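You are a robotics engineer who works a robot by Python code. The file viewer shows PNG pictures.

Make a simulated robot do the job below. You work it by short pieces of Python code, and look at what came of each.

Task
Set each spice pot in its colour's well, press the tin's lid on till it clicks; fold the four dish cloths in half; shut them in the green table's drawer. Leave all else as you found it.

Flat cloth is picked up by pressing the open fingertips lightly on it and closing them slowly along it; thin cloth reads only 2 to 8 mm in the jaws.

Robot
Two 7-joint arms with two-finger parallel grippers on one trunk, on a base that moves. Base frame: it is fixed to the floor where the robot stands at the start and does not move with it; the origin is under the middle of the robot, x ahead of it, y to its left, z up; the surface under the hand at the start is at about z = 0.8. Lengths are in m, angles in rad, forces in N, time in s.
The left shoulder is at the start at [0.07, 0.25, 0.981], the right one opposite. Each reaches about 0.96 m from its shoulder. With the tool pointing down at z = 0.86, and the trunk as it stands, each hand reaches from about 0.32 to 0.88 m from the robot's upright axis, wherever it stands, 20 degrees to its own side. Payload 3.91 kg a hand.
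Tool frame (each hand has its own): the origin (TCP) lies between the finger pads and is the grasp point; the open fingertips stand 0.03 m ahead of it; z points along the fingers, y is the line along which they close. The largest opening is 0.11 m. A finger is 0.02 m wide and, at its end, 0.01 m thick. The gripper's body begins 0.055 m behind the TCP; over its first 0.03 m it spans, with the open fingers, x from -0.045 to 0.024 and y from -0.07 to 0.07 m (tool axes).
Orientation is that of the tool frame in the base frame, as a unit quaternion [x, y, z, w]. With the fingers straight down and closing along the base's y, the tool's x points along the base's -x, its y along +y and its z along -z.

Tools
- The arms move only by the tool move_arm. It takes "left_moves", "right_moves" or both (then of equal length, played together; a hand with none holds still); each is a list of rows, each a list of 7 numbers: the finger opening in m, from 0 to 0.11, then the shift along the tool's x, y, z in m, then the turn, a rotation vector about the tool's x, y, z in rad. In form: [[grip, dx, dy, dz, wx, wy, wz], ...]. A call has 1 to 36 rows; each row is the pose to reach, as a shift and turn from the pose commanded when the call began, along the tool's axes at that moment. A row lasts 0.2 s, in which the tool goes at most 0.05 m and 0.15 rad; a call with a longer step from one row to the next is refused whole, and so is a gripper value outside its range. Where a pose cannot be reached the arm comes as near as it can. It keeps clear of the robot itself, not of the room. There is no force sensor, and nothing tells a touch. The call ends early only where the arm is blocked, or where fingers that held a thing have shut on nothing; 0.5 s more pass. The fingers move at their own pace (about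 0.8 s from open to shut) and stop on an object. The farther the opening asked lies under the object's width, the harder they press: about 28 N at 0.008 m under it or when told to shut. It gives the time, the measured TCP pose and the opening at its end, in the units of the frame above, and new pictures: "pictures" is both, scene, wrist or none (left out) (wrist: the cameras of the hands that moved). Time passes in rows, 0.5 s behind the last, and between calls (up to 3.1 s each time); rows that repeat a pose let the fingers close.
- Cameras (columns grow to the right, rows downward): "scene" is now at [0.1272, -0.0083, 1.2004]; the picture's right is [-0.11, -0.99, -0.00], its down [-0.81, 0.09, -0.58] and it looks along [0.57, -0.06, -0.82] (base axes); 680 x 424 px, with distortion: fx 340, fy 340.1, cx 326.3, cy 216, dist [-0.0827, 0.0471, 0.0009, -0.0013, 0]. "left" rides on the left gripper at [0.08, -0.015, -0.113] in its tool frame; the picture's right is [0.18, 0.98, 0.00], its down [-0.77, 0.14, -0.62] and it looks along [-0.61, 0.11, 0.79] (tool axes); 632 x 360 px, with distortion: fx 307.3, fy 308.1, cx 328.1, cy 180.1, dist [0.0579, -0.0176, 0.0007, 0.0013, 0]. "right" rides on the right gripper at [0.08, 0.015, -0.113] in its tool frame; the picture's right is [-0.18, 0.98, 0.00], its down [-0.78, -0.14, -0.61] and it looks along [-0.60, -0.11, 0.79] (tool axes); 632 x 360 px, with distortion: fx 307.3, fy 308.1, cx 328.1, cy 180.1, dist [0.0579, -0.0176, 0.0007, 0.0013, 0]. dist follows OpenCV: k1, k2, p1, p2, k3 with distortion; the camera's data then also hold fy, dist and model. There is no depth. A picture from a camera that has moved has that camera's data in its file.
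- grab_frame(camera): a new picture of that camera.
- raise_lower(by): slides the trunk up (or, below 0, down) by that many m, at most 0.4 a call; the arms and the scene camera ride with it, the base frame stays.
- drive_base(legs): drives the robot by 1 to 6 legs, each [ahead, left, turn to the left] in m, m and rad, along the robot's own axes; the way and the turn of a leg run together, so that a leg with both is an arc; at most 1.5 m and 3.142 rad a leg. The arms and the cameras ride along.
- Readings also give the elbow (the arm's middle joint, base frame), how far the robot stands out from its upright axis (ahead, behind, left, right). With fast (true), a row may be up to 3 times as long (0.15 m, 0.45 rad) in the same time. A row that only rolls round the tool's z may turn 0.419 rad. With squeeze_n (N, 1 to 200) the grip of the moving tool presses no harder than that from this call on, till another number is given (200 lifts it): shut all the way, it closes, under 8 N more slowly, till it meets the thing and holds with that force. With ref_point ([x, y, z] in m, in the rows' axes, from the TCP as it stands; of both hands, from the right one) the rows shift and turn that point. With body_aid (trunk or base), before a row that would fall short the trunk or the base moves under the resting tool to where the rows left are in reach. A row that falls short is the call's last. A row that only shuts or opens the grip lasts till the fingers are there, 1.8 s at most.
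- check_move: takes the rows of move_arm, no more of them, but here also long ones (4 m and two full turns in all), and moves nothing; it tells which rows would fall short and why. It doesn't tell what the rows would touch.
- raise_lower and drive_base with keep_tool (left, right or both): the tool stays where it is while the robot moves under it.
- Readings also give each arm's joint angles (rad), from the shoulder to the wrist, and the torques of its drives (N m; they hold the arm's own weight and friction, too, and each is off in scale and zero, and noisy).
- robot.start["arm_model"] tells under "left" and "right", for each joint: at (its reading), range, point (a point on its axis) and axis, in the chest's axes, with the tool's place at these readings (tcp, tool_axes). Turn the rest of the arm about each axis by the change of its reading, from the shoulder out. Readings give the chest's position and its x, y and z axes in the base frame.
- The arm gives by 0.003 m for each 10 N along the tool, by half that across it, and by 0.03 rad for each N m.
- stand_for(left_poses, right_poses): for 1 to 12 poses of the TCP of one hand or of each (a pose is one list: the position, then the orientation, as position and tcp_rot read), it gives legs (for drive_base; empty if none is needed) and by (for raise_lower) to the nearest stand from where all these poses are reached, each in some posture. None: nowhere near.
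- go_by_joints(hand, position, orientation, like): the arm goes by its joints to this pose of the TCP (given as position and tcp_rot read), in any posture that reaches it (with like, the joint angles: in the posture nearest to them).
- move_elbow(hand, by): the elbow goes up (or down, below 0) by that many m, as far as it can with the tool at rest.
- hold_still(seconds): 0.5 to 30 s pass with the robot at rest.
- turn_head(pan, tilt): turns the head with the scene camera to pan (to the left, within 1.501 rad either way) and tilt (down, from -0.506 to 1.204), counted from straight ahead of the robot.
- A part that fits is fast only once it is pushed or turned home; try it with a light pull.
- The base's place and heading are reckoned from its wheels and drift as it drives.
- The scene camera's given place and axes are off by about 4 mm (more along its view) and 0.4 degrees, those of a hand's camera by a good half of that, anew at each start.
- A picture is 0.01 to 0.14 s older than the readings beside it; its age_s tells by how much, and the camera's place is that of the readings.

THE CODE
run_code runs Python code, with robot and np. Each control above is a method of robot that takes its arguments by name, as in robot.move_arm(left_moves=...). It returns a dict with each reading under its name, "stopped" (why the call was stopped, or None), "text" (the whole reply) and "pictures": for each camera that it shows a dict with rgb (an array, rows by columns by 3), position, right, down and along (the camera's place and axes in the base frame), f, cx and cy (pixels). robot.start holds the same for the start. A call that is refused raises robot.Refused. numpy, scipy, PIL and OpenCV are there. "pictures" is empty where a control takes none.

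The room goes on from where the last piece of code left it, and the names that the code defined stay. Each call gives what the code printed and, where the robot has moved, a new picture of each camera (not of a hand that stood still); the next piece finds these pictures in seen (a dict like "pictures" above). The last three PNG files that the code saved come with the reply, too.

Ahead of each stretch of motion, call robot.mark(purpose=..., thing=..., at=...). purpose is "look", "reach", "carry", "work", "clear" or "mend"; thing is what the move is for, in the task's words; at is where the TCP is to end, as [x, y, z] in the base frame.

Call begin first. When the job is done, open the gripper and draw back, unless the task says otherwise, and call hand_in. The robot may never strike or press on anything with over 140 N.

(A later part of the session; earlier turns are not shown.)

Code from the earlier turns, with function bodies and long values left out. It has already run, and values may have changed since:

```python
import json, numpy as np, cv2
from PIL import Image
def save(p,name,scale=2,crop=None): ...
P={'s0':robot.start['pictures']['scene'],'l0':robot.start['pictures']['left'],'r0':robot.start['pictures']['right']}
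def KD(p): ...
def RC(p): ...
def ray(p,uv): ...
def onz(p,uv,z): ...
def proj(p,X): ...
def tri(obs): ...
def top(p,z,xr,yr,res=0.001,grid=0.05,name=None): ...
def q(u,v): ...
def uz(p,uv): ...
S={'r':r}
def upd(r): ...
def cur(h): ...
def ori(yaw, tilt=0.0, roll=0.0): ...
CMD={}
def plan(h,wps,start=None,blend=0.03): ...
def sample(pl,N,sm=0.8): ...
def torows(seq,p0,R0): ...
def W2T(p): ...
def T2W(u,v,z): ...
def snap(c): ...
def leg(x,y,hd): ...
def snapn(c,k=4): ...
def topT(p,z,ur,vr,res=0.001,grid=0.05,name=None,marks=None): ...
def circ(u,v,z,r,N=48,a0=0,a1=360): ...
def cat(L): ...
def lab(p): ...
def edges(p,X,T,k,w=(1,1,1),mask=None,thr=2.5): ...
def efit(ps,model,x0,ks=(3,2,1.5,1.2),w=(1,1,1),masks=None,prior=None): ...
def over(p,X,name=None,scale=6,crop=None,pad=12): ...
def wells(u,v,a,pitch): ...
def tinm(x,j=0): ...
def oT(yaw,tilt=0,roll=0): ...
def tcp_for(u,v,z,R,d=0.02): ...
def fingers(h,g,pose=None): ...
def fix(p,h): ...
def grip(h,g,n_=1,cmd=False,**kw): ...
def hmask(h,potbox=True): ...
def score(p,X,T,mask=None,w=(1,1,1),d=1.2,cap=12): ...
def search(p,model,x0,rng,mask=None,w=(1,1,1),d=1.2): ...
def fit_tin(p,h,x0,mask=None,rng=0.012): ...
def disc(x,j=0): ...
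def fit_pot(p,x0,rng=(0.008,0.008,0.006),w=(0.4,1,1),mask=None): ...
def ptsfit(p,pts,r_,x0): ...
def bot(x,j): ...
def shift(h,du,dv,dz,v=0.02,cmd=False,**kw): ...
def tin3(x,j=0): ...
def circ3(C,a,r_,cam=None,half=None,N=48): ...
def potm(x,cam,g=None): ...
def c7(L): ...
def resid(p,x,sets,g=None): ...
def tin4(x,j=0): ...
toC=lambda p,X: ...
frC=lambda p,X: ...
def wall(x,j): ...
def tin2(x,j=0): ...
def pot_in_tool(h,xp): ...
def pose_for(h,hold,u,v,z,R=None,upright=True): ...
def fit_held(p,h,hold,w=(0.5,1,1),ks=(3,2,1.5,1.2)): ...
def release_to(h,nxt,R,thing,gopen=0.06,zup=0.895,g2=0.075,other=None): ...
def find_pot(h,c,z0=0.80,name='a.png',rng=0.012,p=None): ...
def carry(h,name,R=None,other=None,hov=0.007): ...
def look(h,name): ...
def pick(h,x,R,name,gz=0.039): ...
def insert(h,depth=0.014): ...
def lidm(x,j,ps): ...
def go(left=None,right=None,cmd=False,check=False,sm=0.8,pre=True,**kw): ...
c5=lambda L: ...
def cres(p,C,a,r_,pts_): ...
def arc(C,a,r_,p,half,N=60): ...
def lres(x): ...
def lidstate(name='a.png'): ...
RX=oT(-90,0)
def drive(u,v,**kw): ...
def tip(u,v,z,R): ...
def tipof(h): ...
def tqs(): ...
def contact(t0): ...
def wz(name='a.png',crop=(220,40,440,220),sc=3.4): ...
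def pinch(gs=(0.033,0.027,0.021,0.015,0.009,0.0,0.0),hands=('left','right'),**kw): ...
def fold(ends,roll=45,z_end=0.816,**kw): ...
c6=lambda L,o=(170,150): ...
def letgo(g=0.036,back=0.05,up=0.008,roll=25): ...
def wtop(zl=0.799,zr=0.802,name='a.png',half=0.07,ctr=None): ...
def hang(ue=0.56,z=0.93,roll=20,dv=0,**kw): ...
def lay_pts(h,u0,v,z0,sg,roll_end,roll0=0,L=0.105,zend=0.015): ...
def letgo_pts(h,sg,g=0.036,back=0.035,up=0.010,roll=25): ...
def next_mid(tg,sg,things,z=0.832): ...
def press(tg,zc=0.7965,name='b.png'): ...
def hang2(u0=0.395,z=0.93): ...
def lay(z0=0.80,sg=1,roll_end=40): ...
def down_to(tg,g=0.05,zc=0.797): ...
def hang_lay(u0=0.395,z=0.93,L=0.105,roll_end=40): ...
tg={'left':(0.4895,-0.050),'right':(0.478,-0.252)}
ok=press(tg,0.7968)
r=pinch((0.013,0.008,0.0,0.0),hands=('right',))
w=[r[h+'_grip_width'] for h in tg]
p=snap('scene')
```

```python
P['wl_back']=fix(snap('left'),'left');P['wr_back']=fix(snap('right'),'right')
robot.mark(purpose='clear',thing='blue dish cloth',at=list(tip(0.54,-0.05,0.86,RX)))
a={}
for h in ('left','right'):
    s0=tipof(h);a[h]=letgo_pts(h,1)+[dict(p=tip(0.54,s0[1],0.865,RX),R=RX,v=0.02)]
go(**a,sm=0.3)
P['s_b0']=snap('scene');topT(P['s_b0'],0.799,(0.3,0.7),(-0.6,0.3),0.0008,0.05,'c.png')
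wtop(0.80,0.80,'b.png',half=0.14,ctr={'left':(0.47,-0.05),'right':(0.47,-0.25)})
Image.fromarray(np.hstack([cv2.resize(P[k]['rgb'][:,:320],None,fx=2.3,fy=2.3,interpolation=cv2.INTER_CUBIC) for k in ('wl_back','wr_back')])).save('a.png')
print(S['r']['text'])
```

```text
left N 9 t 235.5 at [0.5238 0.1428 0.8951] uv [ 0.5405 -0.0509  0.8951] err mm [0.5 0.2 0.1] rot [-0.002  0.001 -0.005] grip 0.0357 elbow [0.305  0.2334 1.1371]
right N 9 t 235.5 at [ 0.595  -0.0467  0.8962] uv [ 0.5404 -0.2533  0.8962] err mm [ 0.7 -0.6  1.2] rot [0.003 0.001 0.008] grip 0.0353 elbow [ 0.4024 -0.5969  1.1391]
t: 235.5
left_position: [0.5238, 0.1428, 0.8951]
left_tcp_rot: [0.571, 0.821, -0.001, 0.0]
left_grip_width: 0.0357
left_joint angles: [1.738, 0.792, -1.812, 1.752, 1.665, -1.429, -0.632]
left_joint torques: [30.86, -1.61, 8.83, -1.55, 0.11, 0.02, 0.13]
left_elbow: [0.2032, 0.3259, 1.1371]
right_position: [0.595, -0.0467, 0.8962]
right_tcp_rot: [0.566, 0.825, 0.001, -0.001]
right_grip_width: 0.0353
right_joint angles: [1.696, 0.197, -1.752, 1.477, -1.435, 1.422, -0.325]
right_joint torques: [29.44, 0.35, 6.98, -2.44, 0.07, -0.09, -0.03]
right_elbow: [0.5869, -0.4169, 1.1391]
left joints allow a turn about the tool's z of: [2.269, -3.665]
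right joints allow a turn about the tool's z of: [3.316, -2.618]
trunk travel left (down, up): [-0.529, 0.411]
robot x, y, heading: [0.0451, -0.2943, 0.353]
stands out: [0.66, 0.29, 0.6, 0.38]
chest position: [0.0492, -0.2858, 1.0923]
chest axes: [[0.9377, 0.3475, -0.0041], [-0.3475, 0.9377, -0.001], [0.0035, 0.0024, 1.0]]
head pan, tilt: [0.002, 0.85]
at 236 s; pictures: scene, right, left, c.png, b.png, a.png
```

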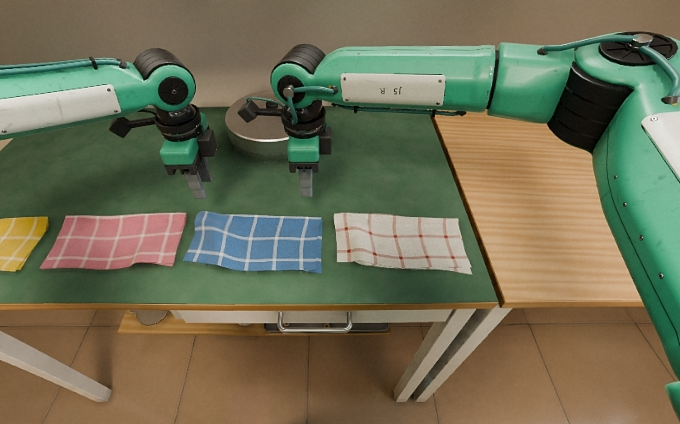

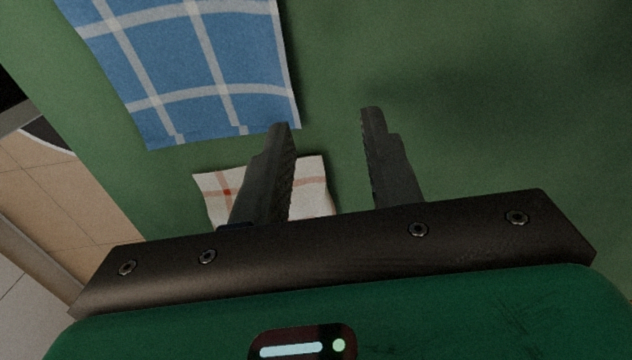

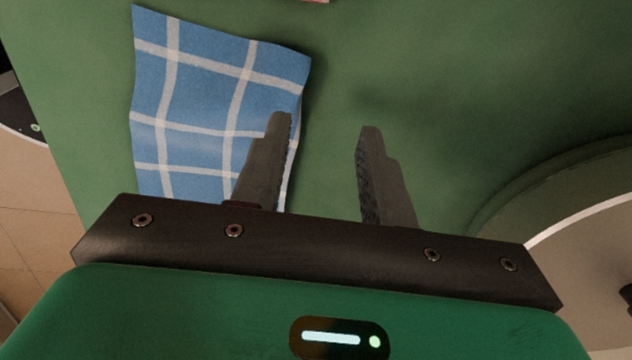

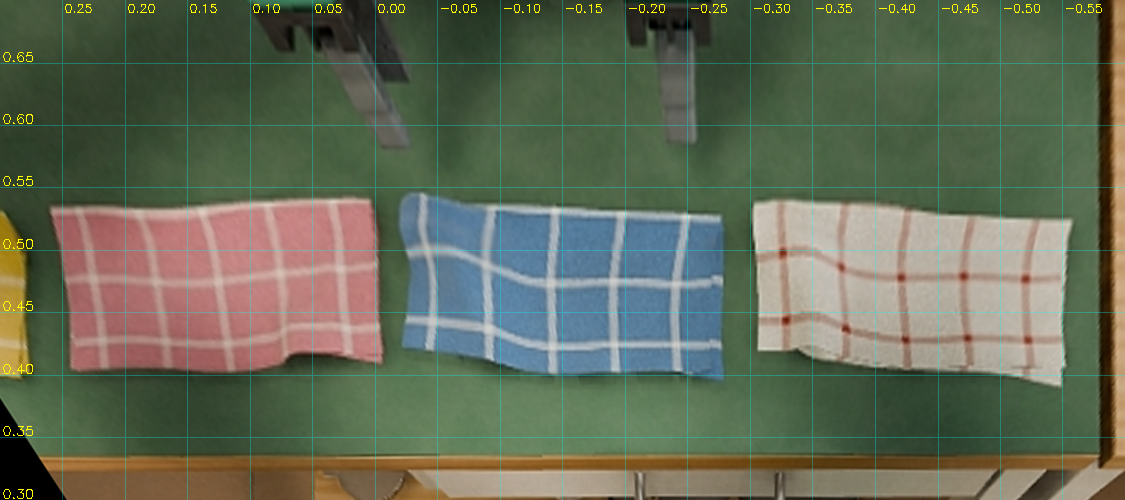

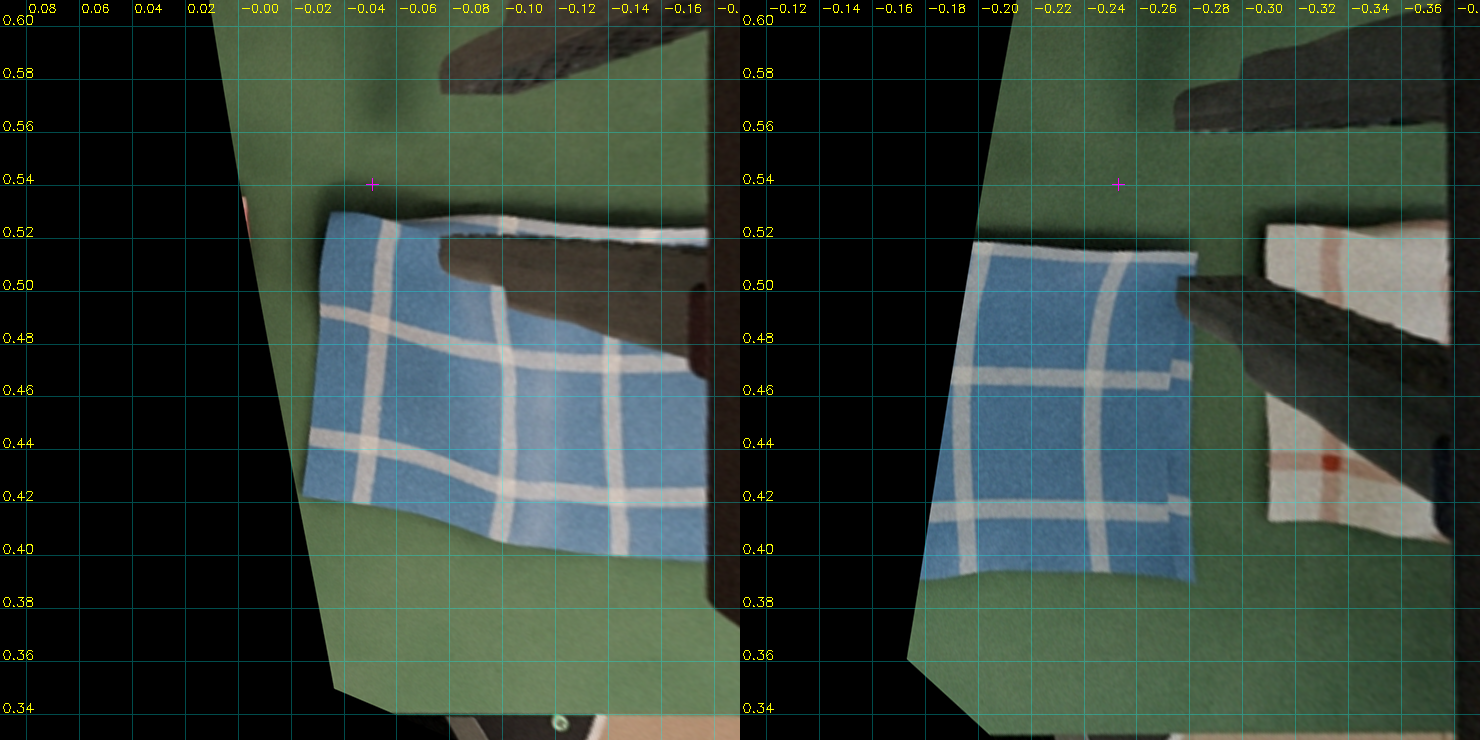

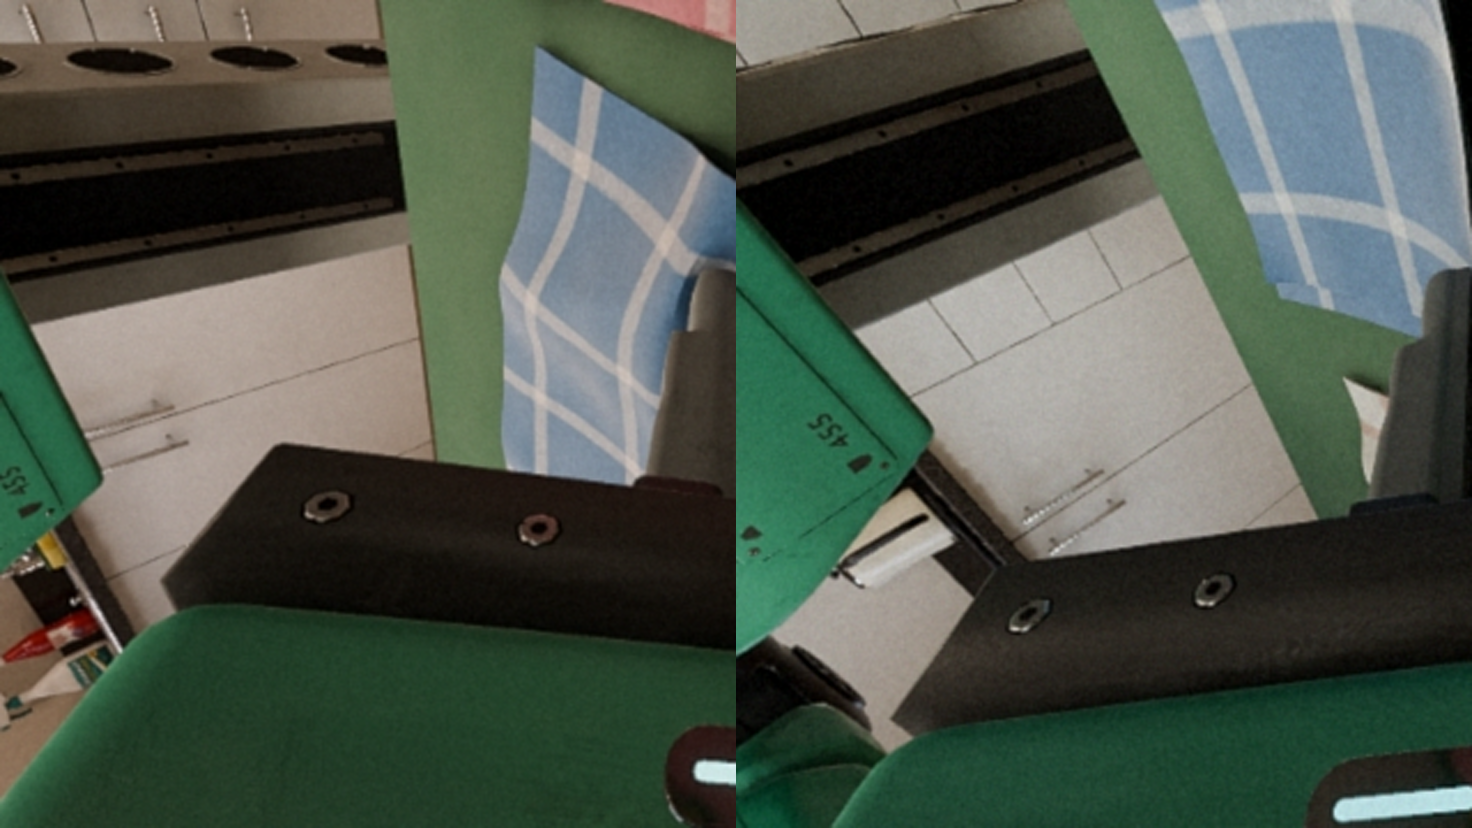

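```python
A,B=P['wl_back'],P['wr_back']
for nm,a_,b_ in [('cab handle1',(174,407),(1103,471)),('cab handle2',(188,443),(1125,503)),('chest corner',(103,482),(933,433)),('bolt',(120,164),(788,163)),('bolt',(120,164),(882,134)),('bolt',(210,156),(882,134)),('bolt2',(148,243),(845,248)),('bolt2',(148,243),(941,217))]:
    X=tri([(A,np.array(a_)/2.3),(B,(np.array(b_)-[736,0])/2.3)])
    print(nm,X, W2T(X[0] if isinstance(X,tuple) else X))
save(P['s_b0'],'a.png',5,(160,280,480,370))
print([k for k in P if k.startswith('s')])
```

```text
cab handle1 (array([-0.4813, -1.3077,  0.6801]), [array([ 0.3, -0.1]), array([-0.2,  0.2])]) [-0.9111 -1.0544  0.6801]
cab handle2 (array([-0.4582, -1.4148,  0.6784]), [array([ 0.3, -0.1]), array([-0.2,  0.2])]) [-0.9272 -1.1627  0.6784]
chest corner (array([ 0.1948, -0.3584,  0.8943]), [array([-0.9,  0.4]), array([ 0.8, -0.5])]) [ 0.0561 -0.404   0.8943]
bolt (array([ 0.0401, -0.24  ,  0.8278]), [array([-19.6,   9.4]), array([ 16. , -14.5])]) [-0.047  -0.2387  0.8278]
bolt (array([-0.0266, -0.2867,  0.7862]), [array([-1.6,  0.3]), array([ 1.4, -0.6])]) [-0.1258 -0.2589  0.7862]
bolt (array([ 0.0396, -0.2406,  0.7739]), [array([-17.6,   8. ]), array([ 14.5, -13.1])]) [-0.0477 -0.2392  0.7739]
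bolt2 (array([ 0.0774, -0.2805,  0.8335]), [array([-18.9,  10.6]), array([ 15.3, -15.2])]) [-0.0264 -0.2898  0.8335]
bolt2 (array([ 0.    , -0.3465,  0.7872]), [array([-0.9,  0.2]), array([ 0.8, -0.4])]) [-0.122  -0.3243  0.7872]
['s0', 's1', 's2', 's3', 's4', 's5', 's6', 's12', 's14', 's15', 's17', 's21', 's22', 's23', 's_b0']
at 236 s; pictures: a.png
```

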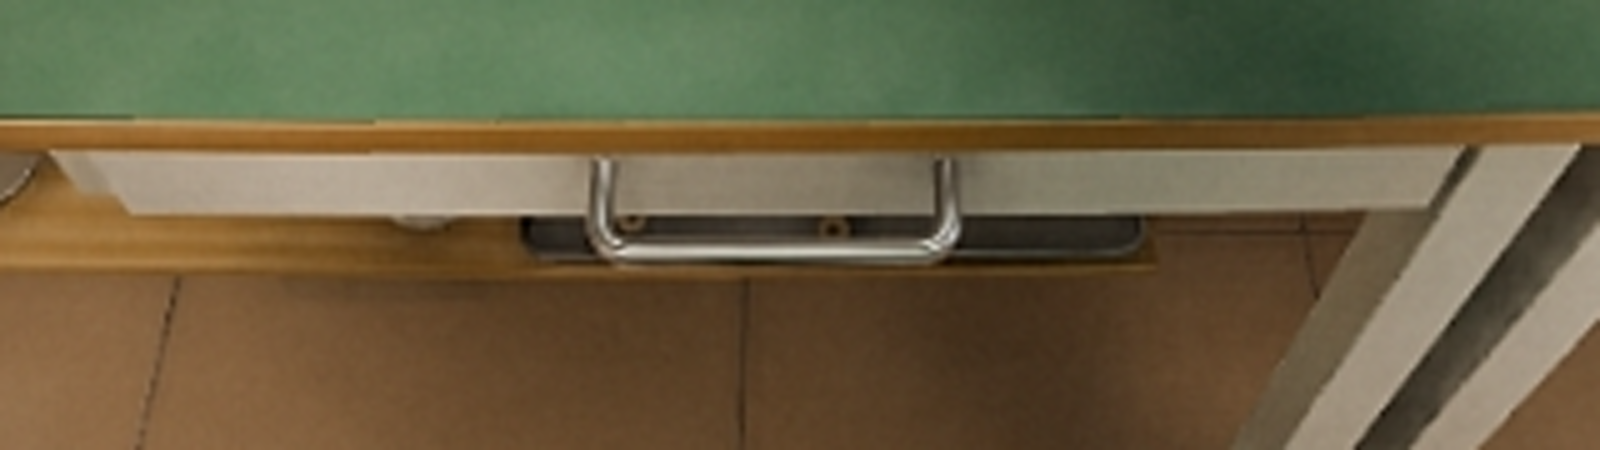

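```python
for k in [k for k in P if k.startswith('s')]:
    p=P[k];print(k,np.round(W2T(p['position']),3),np.round(p['along'],2),np.round(proj(p,T2W(0.315,-0.26,0.73)),0))
ims=[]
for k in ('s0','s21','s23','s_b0'):
    p=P[k];c=proj(p,T2W(0.32,-0.26,0.73)).ravel()
    x0,y0=int(c[0])-80,int(c[1])-40
    im=np.zeros((424+200,680+200,3),np.uint8);im[100:524,100:780]=p['rgb']
    print(k,x0,y0)
    if -100<=x0<620 and -100<=y0<440:
        ims.append(cv2.resize(im[y0+100:y0+180,x0+100:x0+260],None,fx=5,fy=5,interpolation=cv2.INTER_CUBIC))
    else: ims.append(np.zeros((400,800,3),np.uint8))
Image.fromarray(np.vstack([np.hstack(ims[:2]),np.hstack(ims[2:])])).save('a.png')
ks=[k for k in P if k.startswith('s')][:12]
Image.fromarray(np.vstack([np.hstack([cv2.resize(P[k]['rgb'],(408,254)) for k in ks[i:i+4]]) for i in (0,4,8)])).save('b.png')
```

```text
s0 [ 0.116 -0.053  1.2  ] [ 0.57 -0.06 -0.82] [387. 248.]
s1 [0.128 0.012 1.216] [ 0.53  0.5  -0.68] [606. 482.]
s2 [ 0.137 -0.052  1.238] [ 0.88  0.   -0.48] [422. 454.]
s3 [ 0.138 -0.052  1.338] [ 0.88  0.   -0.48] [412. 488.]
s4 [ 0.137 -0.052  1.338] [ 0.88  0.   -0.48] [412. 488.]
s5 [ 0.212 -0.183  1.319] [ 0.71  0.23 -0.66] [377. 477.]
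s6 [ 0.213 -0.182  1.317] [ 0.71  0.23 -0.66] [377. 477.]
s12 [ 0.214 -0.184  1.324] [ 0.71  0.23 -0.66] [376. 478.]
s14 [ 0.213 -0.182  1.323] [ 0.71  0.23 -0.66] [377. 478.]
s15 [ 0.214 -0.181  1.323] [ 0.71  0.23 -0.66] [377. 478.]
s17 [ 0.214 -0.184  1.324] [ 0.71  0.23 -0.66] [376. 478.]
s21 [0.079 0.313 1.316] [ 0.62  0.23 -0.75] [641. 331.]
s22 [0.079 0.311 1.321] [ 0.61  0.23 -0.75] [639. 332.]
s23 [ 0.075 -0.289  1.321] [ 0.62  0.23 -0.75] [310. 333.]
s_b0 [ 0.075 -0.285  1.32 ] [ 0.62  0.23 -0.75] [311. 332.]
s0 304 205
s21 559 288
s23 230 289
s_b0 231 289
at 236 s; pictures: a.png, b.png
```

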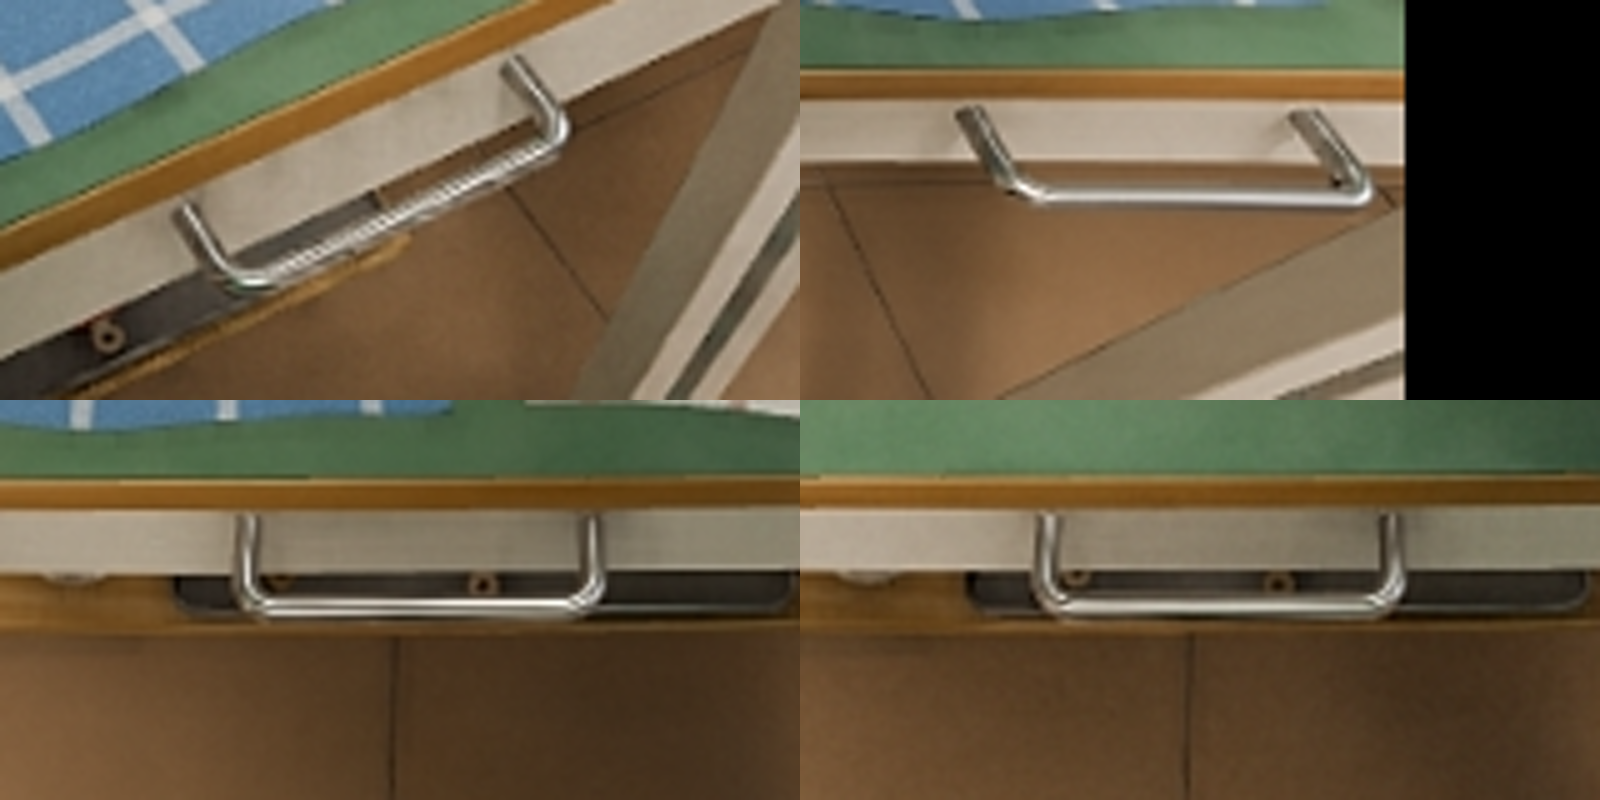

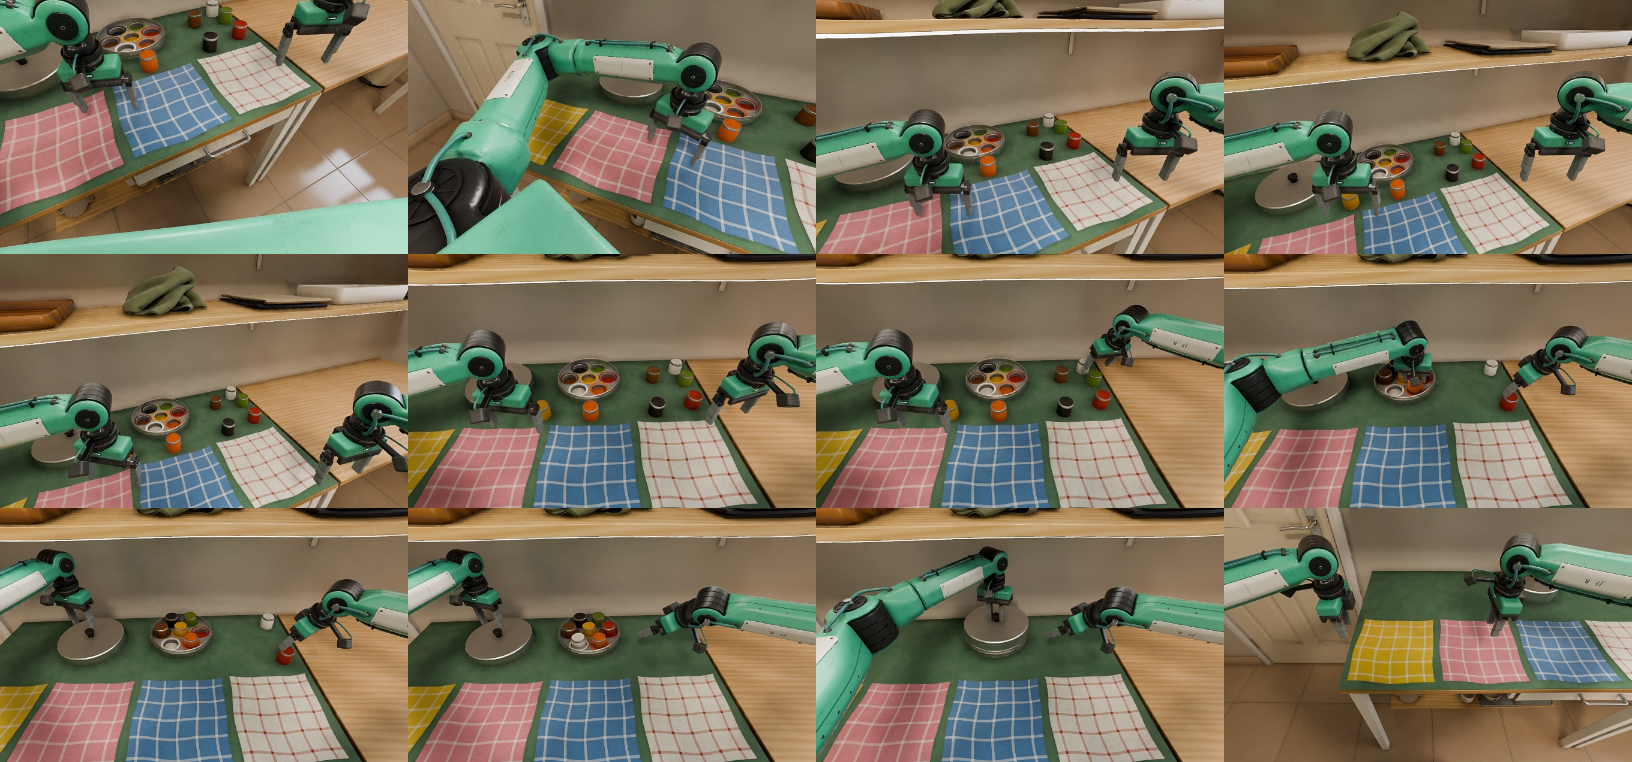

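```python
def px(k,xy):
    o={'s0':((304,205),(0,0)),'s21':((559,288),(800,0)),'s_b0':((231,289),(800,400))}[k]
    return (P[k],np.array(o[0])+(np.array(xy)-np.array(o[1])+0.5)/5-0.5)
for nm,pts in [('postL',[(183,207),(968,113),(1047,518)]),('postR',[(512,62),(1300,117),(1392,518)]),('barL',[(262,285),(1040,196),(1065,604)]),('barR',[(545,145),(1355,196),(1378,604)])]:
    X,e=tri([px(k,q) for k,q in zip(('s0','s21','s_b0'),pts)]);print(nm,W2T(X),e)
robot.mark(purpose='reach',thing="green table's drawer",at=list(cur('right')[0]+T2W(-0.16,0,0)))
r=drive(-0.22,-0.28)
print(r['stopped'],r['text'][:300])
P['s_b1']=snap('scene');save(P['s_b1'],'a.png',2)
print(tipof('left'),tipof('right'))
```

```text
postL [ 0.3578 -0.1994  0.7207] [array([ 0., -1.]), array([-0.1,  0.8]), array([-0.2,  0.1])]
postR [ 0.3587 -0.3301  0.7176] [array([-0.2, -0.7]), array([0.1, 0.6]), array([-0. ,  0.2])]
barL [ 0.3234 -0.2087  0.7207] [array([-0.4, -2.2]), array([0.1, 1.6]), array([-0.2,  0.5])]
barR [ 0.3246 -0.3219  0.7209] [array([ 1.1, -1.9]), array([-0.9,  1.7]), array([-0.7, -0.4])]
base [-0.2176 -0.2735  0.    ] 0.0598313249723752 t 237.3
None t: 237.3
left_position: [0.3686, 0.1005, 0.8955]
left_tcp_rot: [0.569, 0.823, -0.002, 0.0]
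left_grip_width: 0.0357
left_joint angles: [1.738, 0.792, -1.812, 1.752, 1.667, -1.431, -0.634]
left_joint torques: [30.38, -1.93, 8.94, -1.69, -0.01, 0.28, 0.11]
left_elbow: [0.047, 0.282, 1.1369]
right_posit
[ 0.3803 -0.0358  0.8655] [ 0.3815 -0.2374  0.8664]
at 237 s; pictures: scene, right, left, a.png
```

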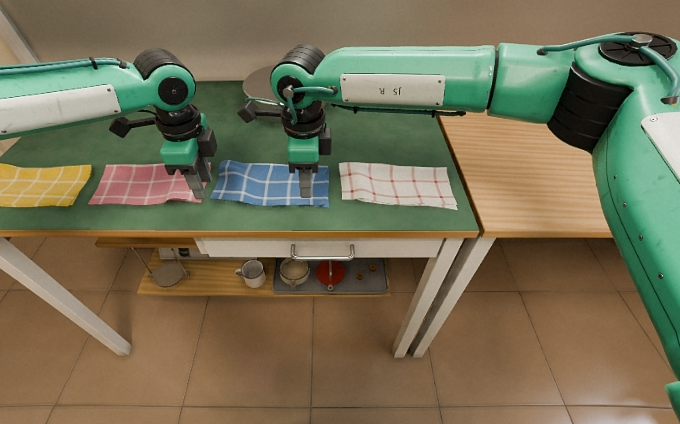

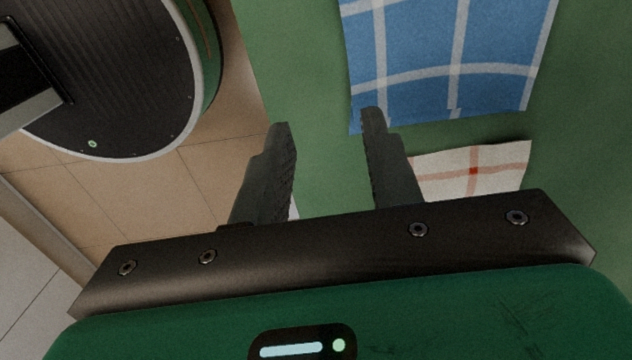

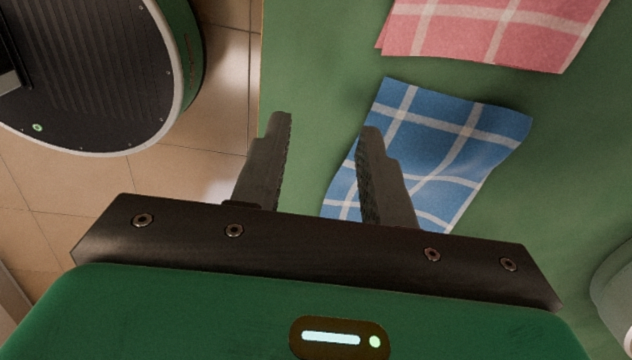

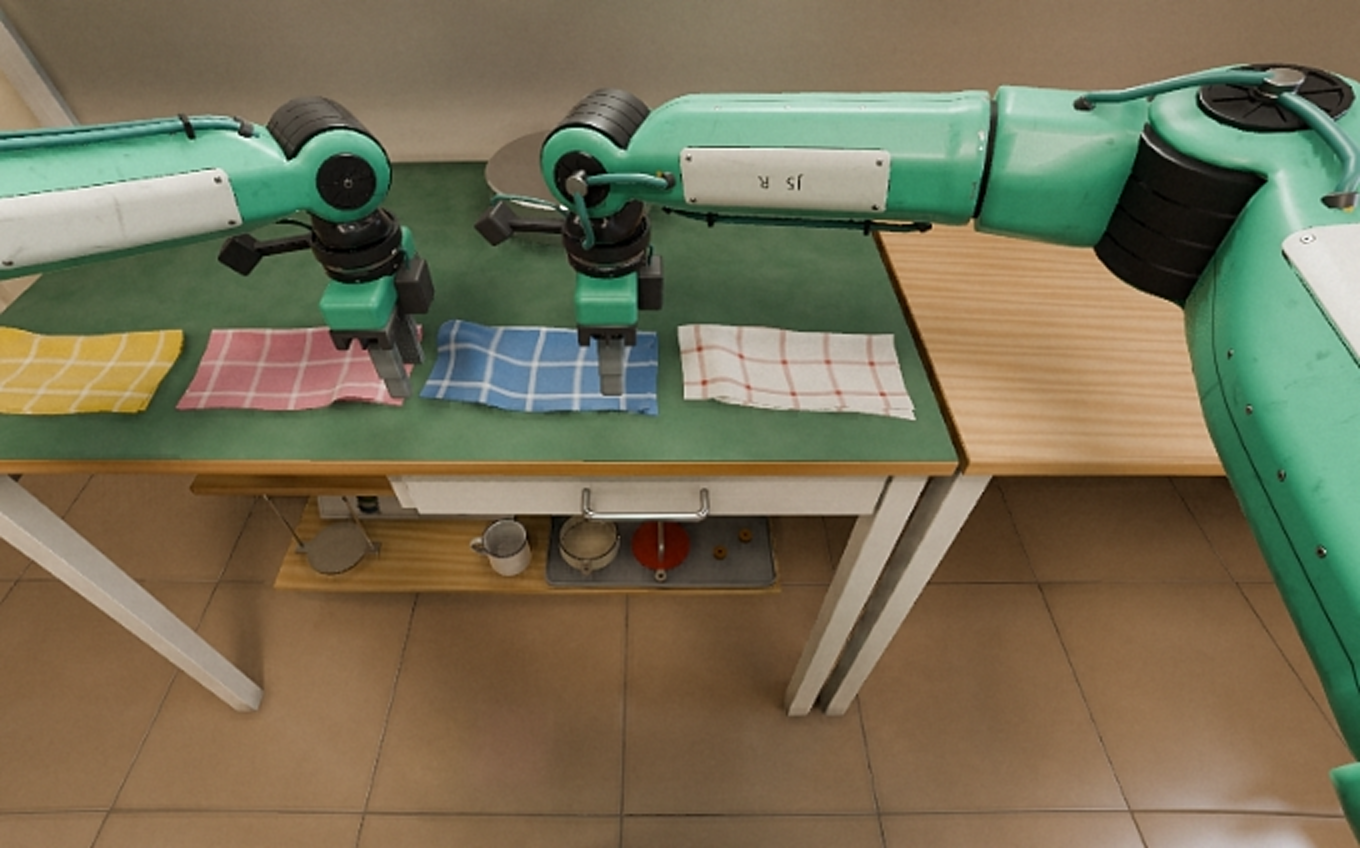

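```python
R50=oT(-90,0,50)
bar=np.array([0.316,-0.265,0.720])
d=np.array([np.sin(np.radians(50)),0,-np.cos(np.radians(50))])
pre=bar-0.035*d
robot.mark(purpose='reach',thing="green table's drawer",at=list(tip(*(bar+0.014*d),R50)))
go(right=[dict(p=tip(0.305,-0.25,0.845,oT(-90,0,15)),R=oT(-90,0,15),v=0.035),dict(p=tip(0.277,-0.262,0.785,oT(-90,0,38)),R=oT(-90,0,38),v=0.03),dict(p=tip(*pre,R50),R=R50,g=0.036,v=0.02)])
P['wr_h']=fix(snap('right'),'right');P['s_h']=snap('scene')
save(P['wr_h'],'a.png',2.4);save(P['s_h'],'b.png',5,(220,190,420,300))
print(tipof('right'))
```

```text
right N 9 t 239.5 at [ 0.3423 -0.1543  0.7616] uv [ 0.266  -0.265   0.7616] err mm [-0.2 -0.1 -0.2] rot [-0.001 -0.002  0.003] grip 0.0353 elbow [ 0.2541 -0.5454  1.0871]
[ 0.289  -0.2649  0.7424]
at 240 s; pictures: scene, right, a.png, b.png
```

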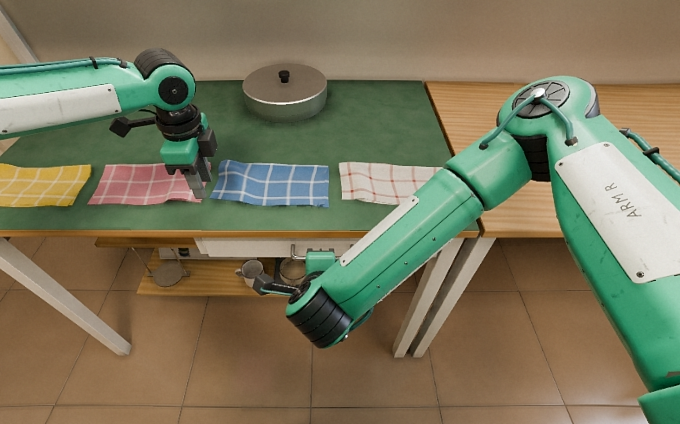

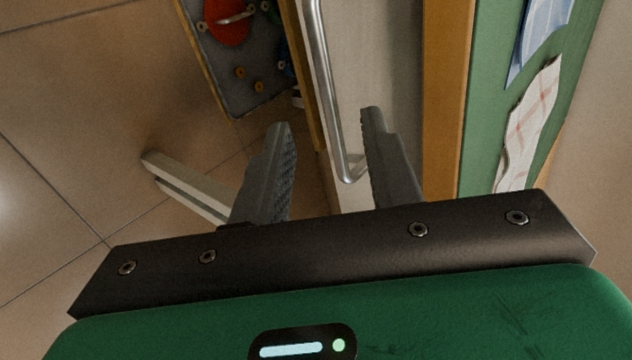

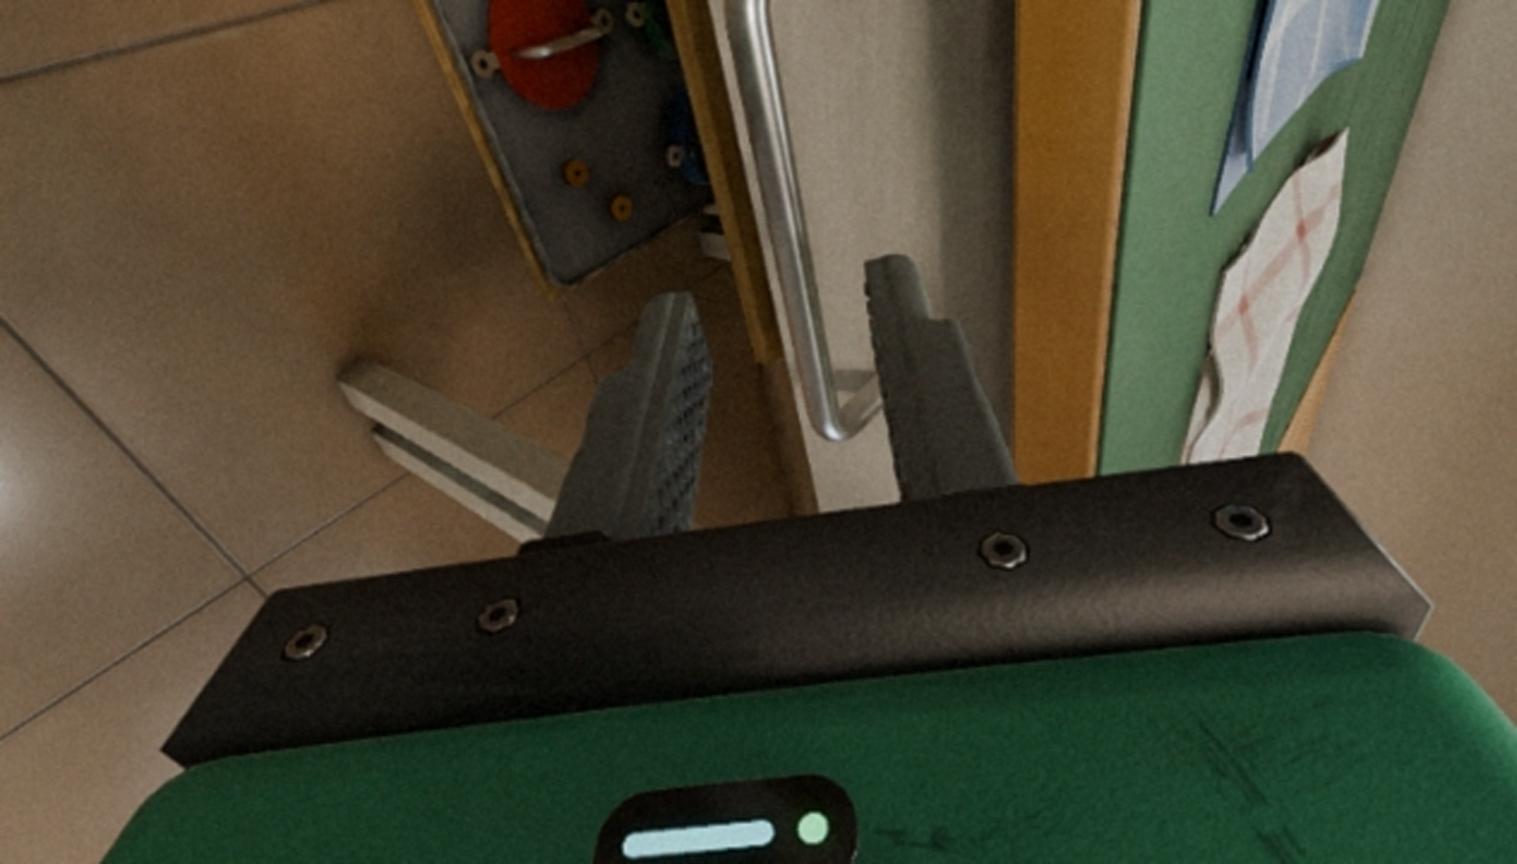

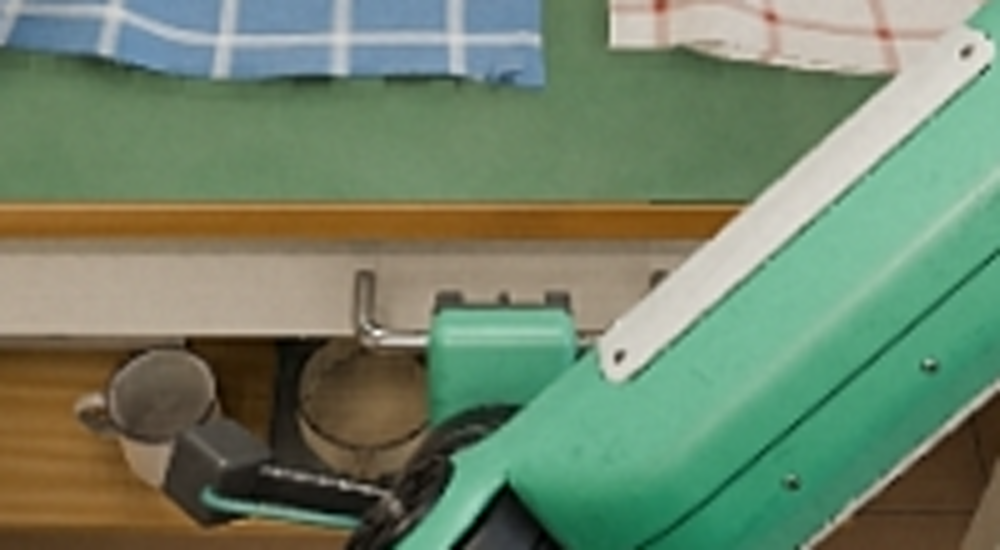

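```python
p=P['wr_h']
def onv(p,uv,v):
    d_=W2T(ray(p,uv));o=W2T(p['position']);return o+d_*(v-o[1])/d_[1]
for v in (-0.322,-0.328,-0.334): print(onv(p,np.array([833,428])/2.4,v))
X,e=tri([(p,np.array([833,426])/2.4),(P['s_b1'],np.array([702,515])/2)]);print(W2T(X),e)
im=cv2.resize(p['rgb'],None,fx=2.4,fy=2.4,interpolation=cv2.INTER_CUBIC)
for (u,z),c in (((0.316,0.720),(255,0,0)),((0.324,0.72),(0,255,0)),((0.330,0.798),(0,0,255)),((0.330,0.768),(0,255,255))):
    for v in np.arange(-0.33,-0.195,0.01):
        q=proj(p,T2W(u,v,z)).ravel()*2.4;cv2.circle(im,(int(q[0]),int(q[1])),3,c,-1)
Image.fromarray(im).save('a.png')
def hold_pts(b,roll,dep=0.015):
    R=oT(-90,0,roll);d=np.array([np.sin(np.radians(roll)),0,-np.cos(np.radians(roll))]);return dict(p=tip(*(np.array(b)+dep*d),R),R=R)
w=[dict(**hold_pts(bar,50),v=0.02)]+[dict(**hold_pts(bar-[x,0,0],r_),v=0.02) for x,r_ in ((0.04,50),(0.12,35),(0.2,15),(0.26,5),(0.30,0))]
c=go(right=w,check=True);print(c['text'] if isinstance(c,dict) else c)
```

```text
[ 0.3161 -0.322   0.726 ]
[ 0.3218 -0.328   0.7207]
[ 0.3275 -0.334   0.7153]
[ 0.3215 -0.3252  0.7229] [array([ 1.6, -1. ]), array([0.2, 0.6])]
17 every row is in reach
every row is in reach
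at 240 s; pictures: scene, a.png
```

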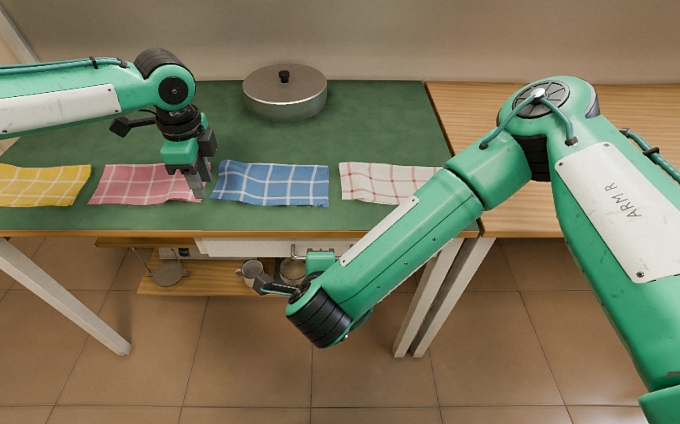

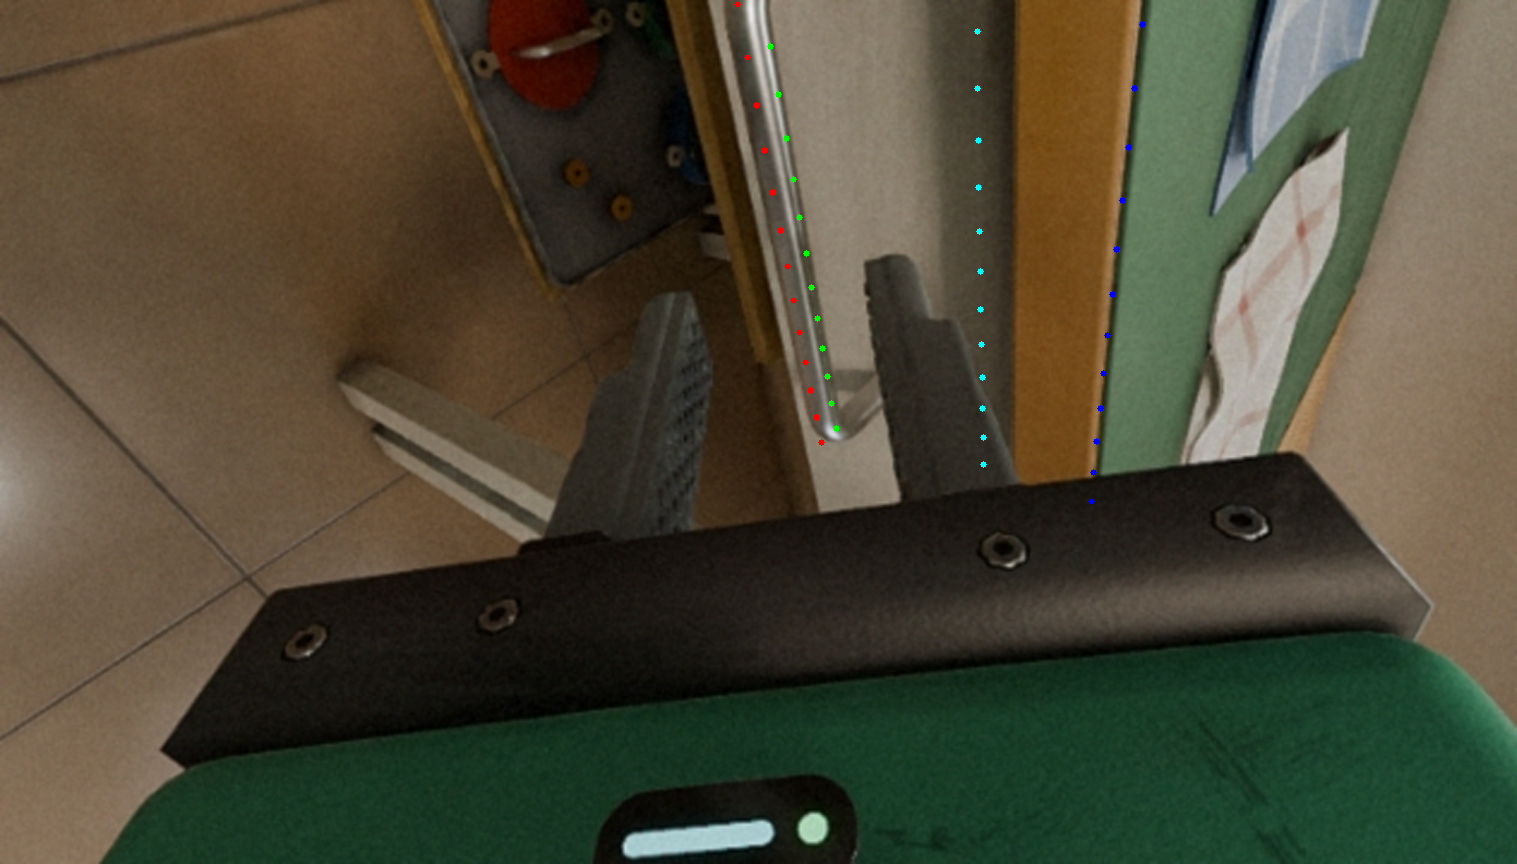

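```python
bar=np.array([0.319,-0.265,0.7225])
robot.mark(purpose='reach',thing="green table's drawer",at=list(hold_pts(bar,50,0.015)['p']))
go(right=[dict(**hold_pts(bar,50,0.015),g=0.028,v=0.014),dict(g=0.0,n=3),dict(g=0.0,n=1)],sm=0.3)
print(tipof('right'),S['r']['right_joint torques'])
P['wr_h2']=fix(snap('right'),'right');save(P['wr_h2'],'a.png',4,(180,20,480,240))
```

```text
right N 8 t 242.2 at [ 0.3809 -0.1405  0.7303] uv [ 0.307  -0.2657  0.7303] err mm [-0.2 -0.8 -1.8] rot [-0.008  0.005 -0.001] grip 0.0098 elbow [ 0.2534 -0.5505  1.072 ]
[ 0.3298 -0.2658  0.7108] [28.8, -0.08, 7.38, 0.23, -1.74, 0.74, 0.31]
at 242 s; pictures: scene, right, a.png
```

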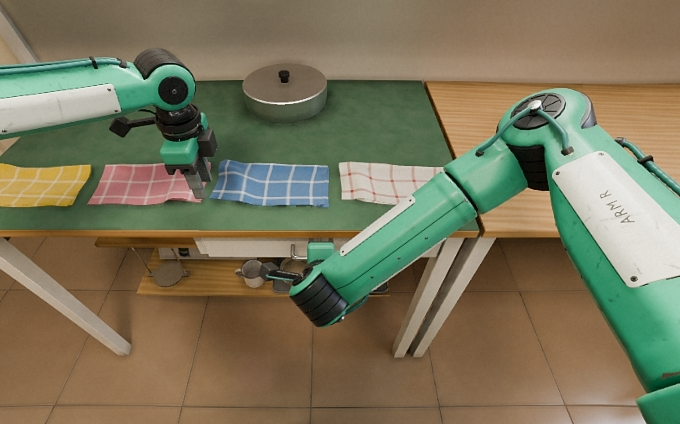

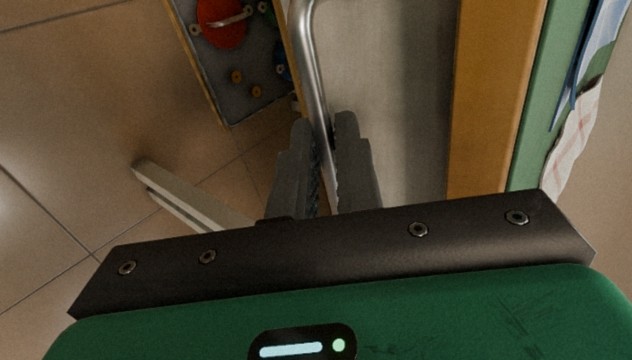

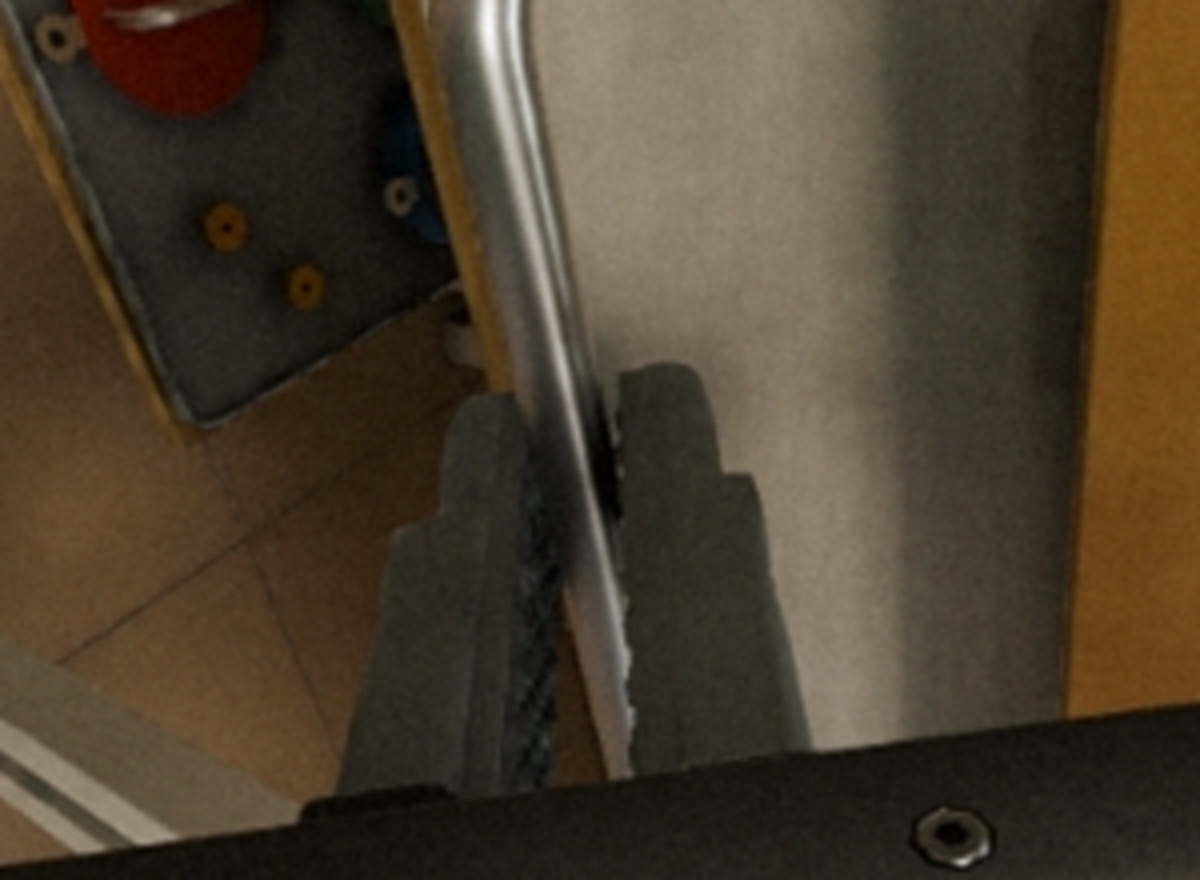

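```python
p=P['wr_h2']
save(p,'a.png',6,(250,0,400,160))
from scipy.optimize import least_squares
im=cv2.resize(p['rgb'][0:160,250:400],None,fx=6,fy=6,interpolation=cv2.INTER_CUBIC)
p0,R0=cur('right')
for zb,c in ((0.005,(255,0,0)),(0.015,(0,255,0)),(0.025,(0,0,255))):
    for x in (0.069,0.06,0.01,-0.01):
        q=(proj(p,p0+R0.apply([x,0,zb])).ravel()-[250,0]+0.5)*6;cv2.circle(im,(int(q[0]),int(q[1])),4,c,-1)
Image.fromarray(im).save('a.png')
print(W2T(p0+R0.apply([0.069,0,0.015])))
```

```text
[ 0.3185 -0.1967  0.7202]
at 242 s; pictures: a.png
```

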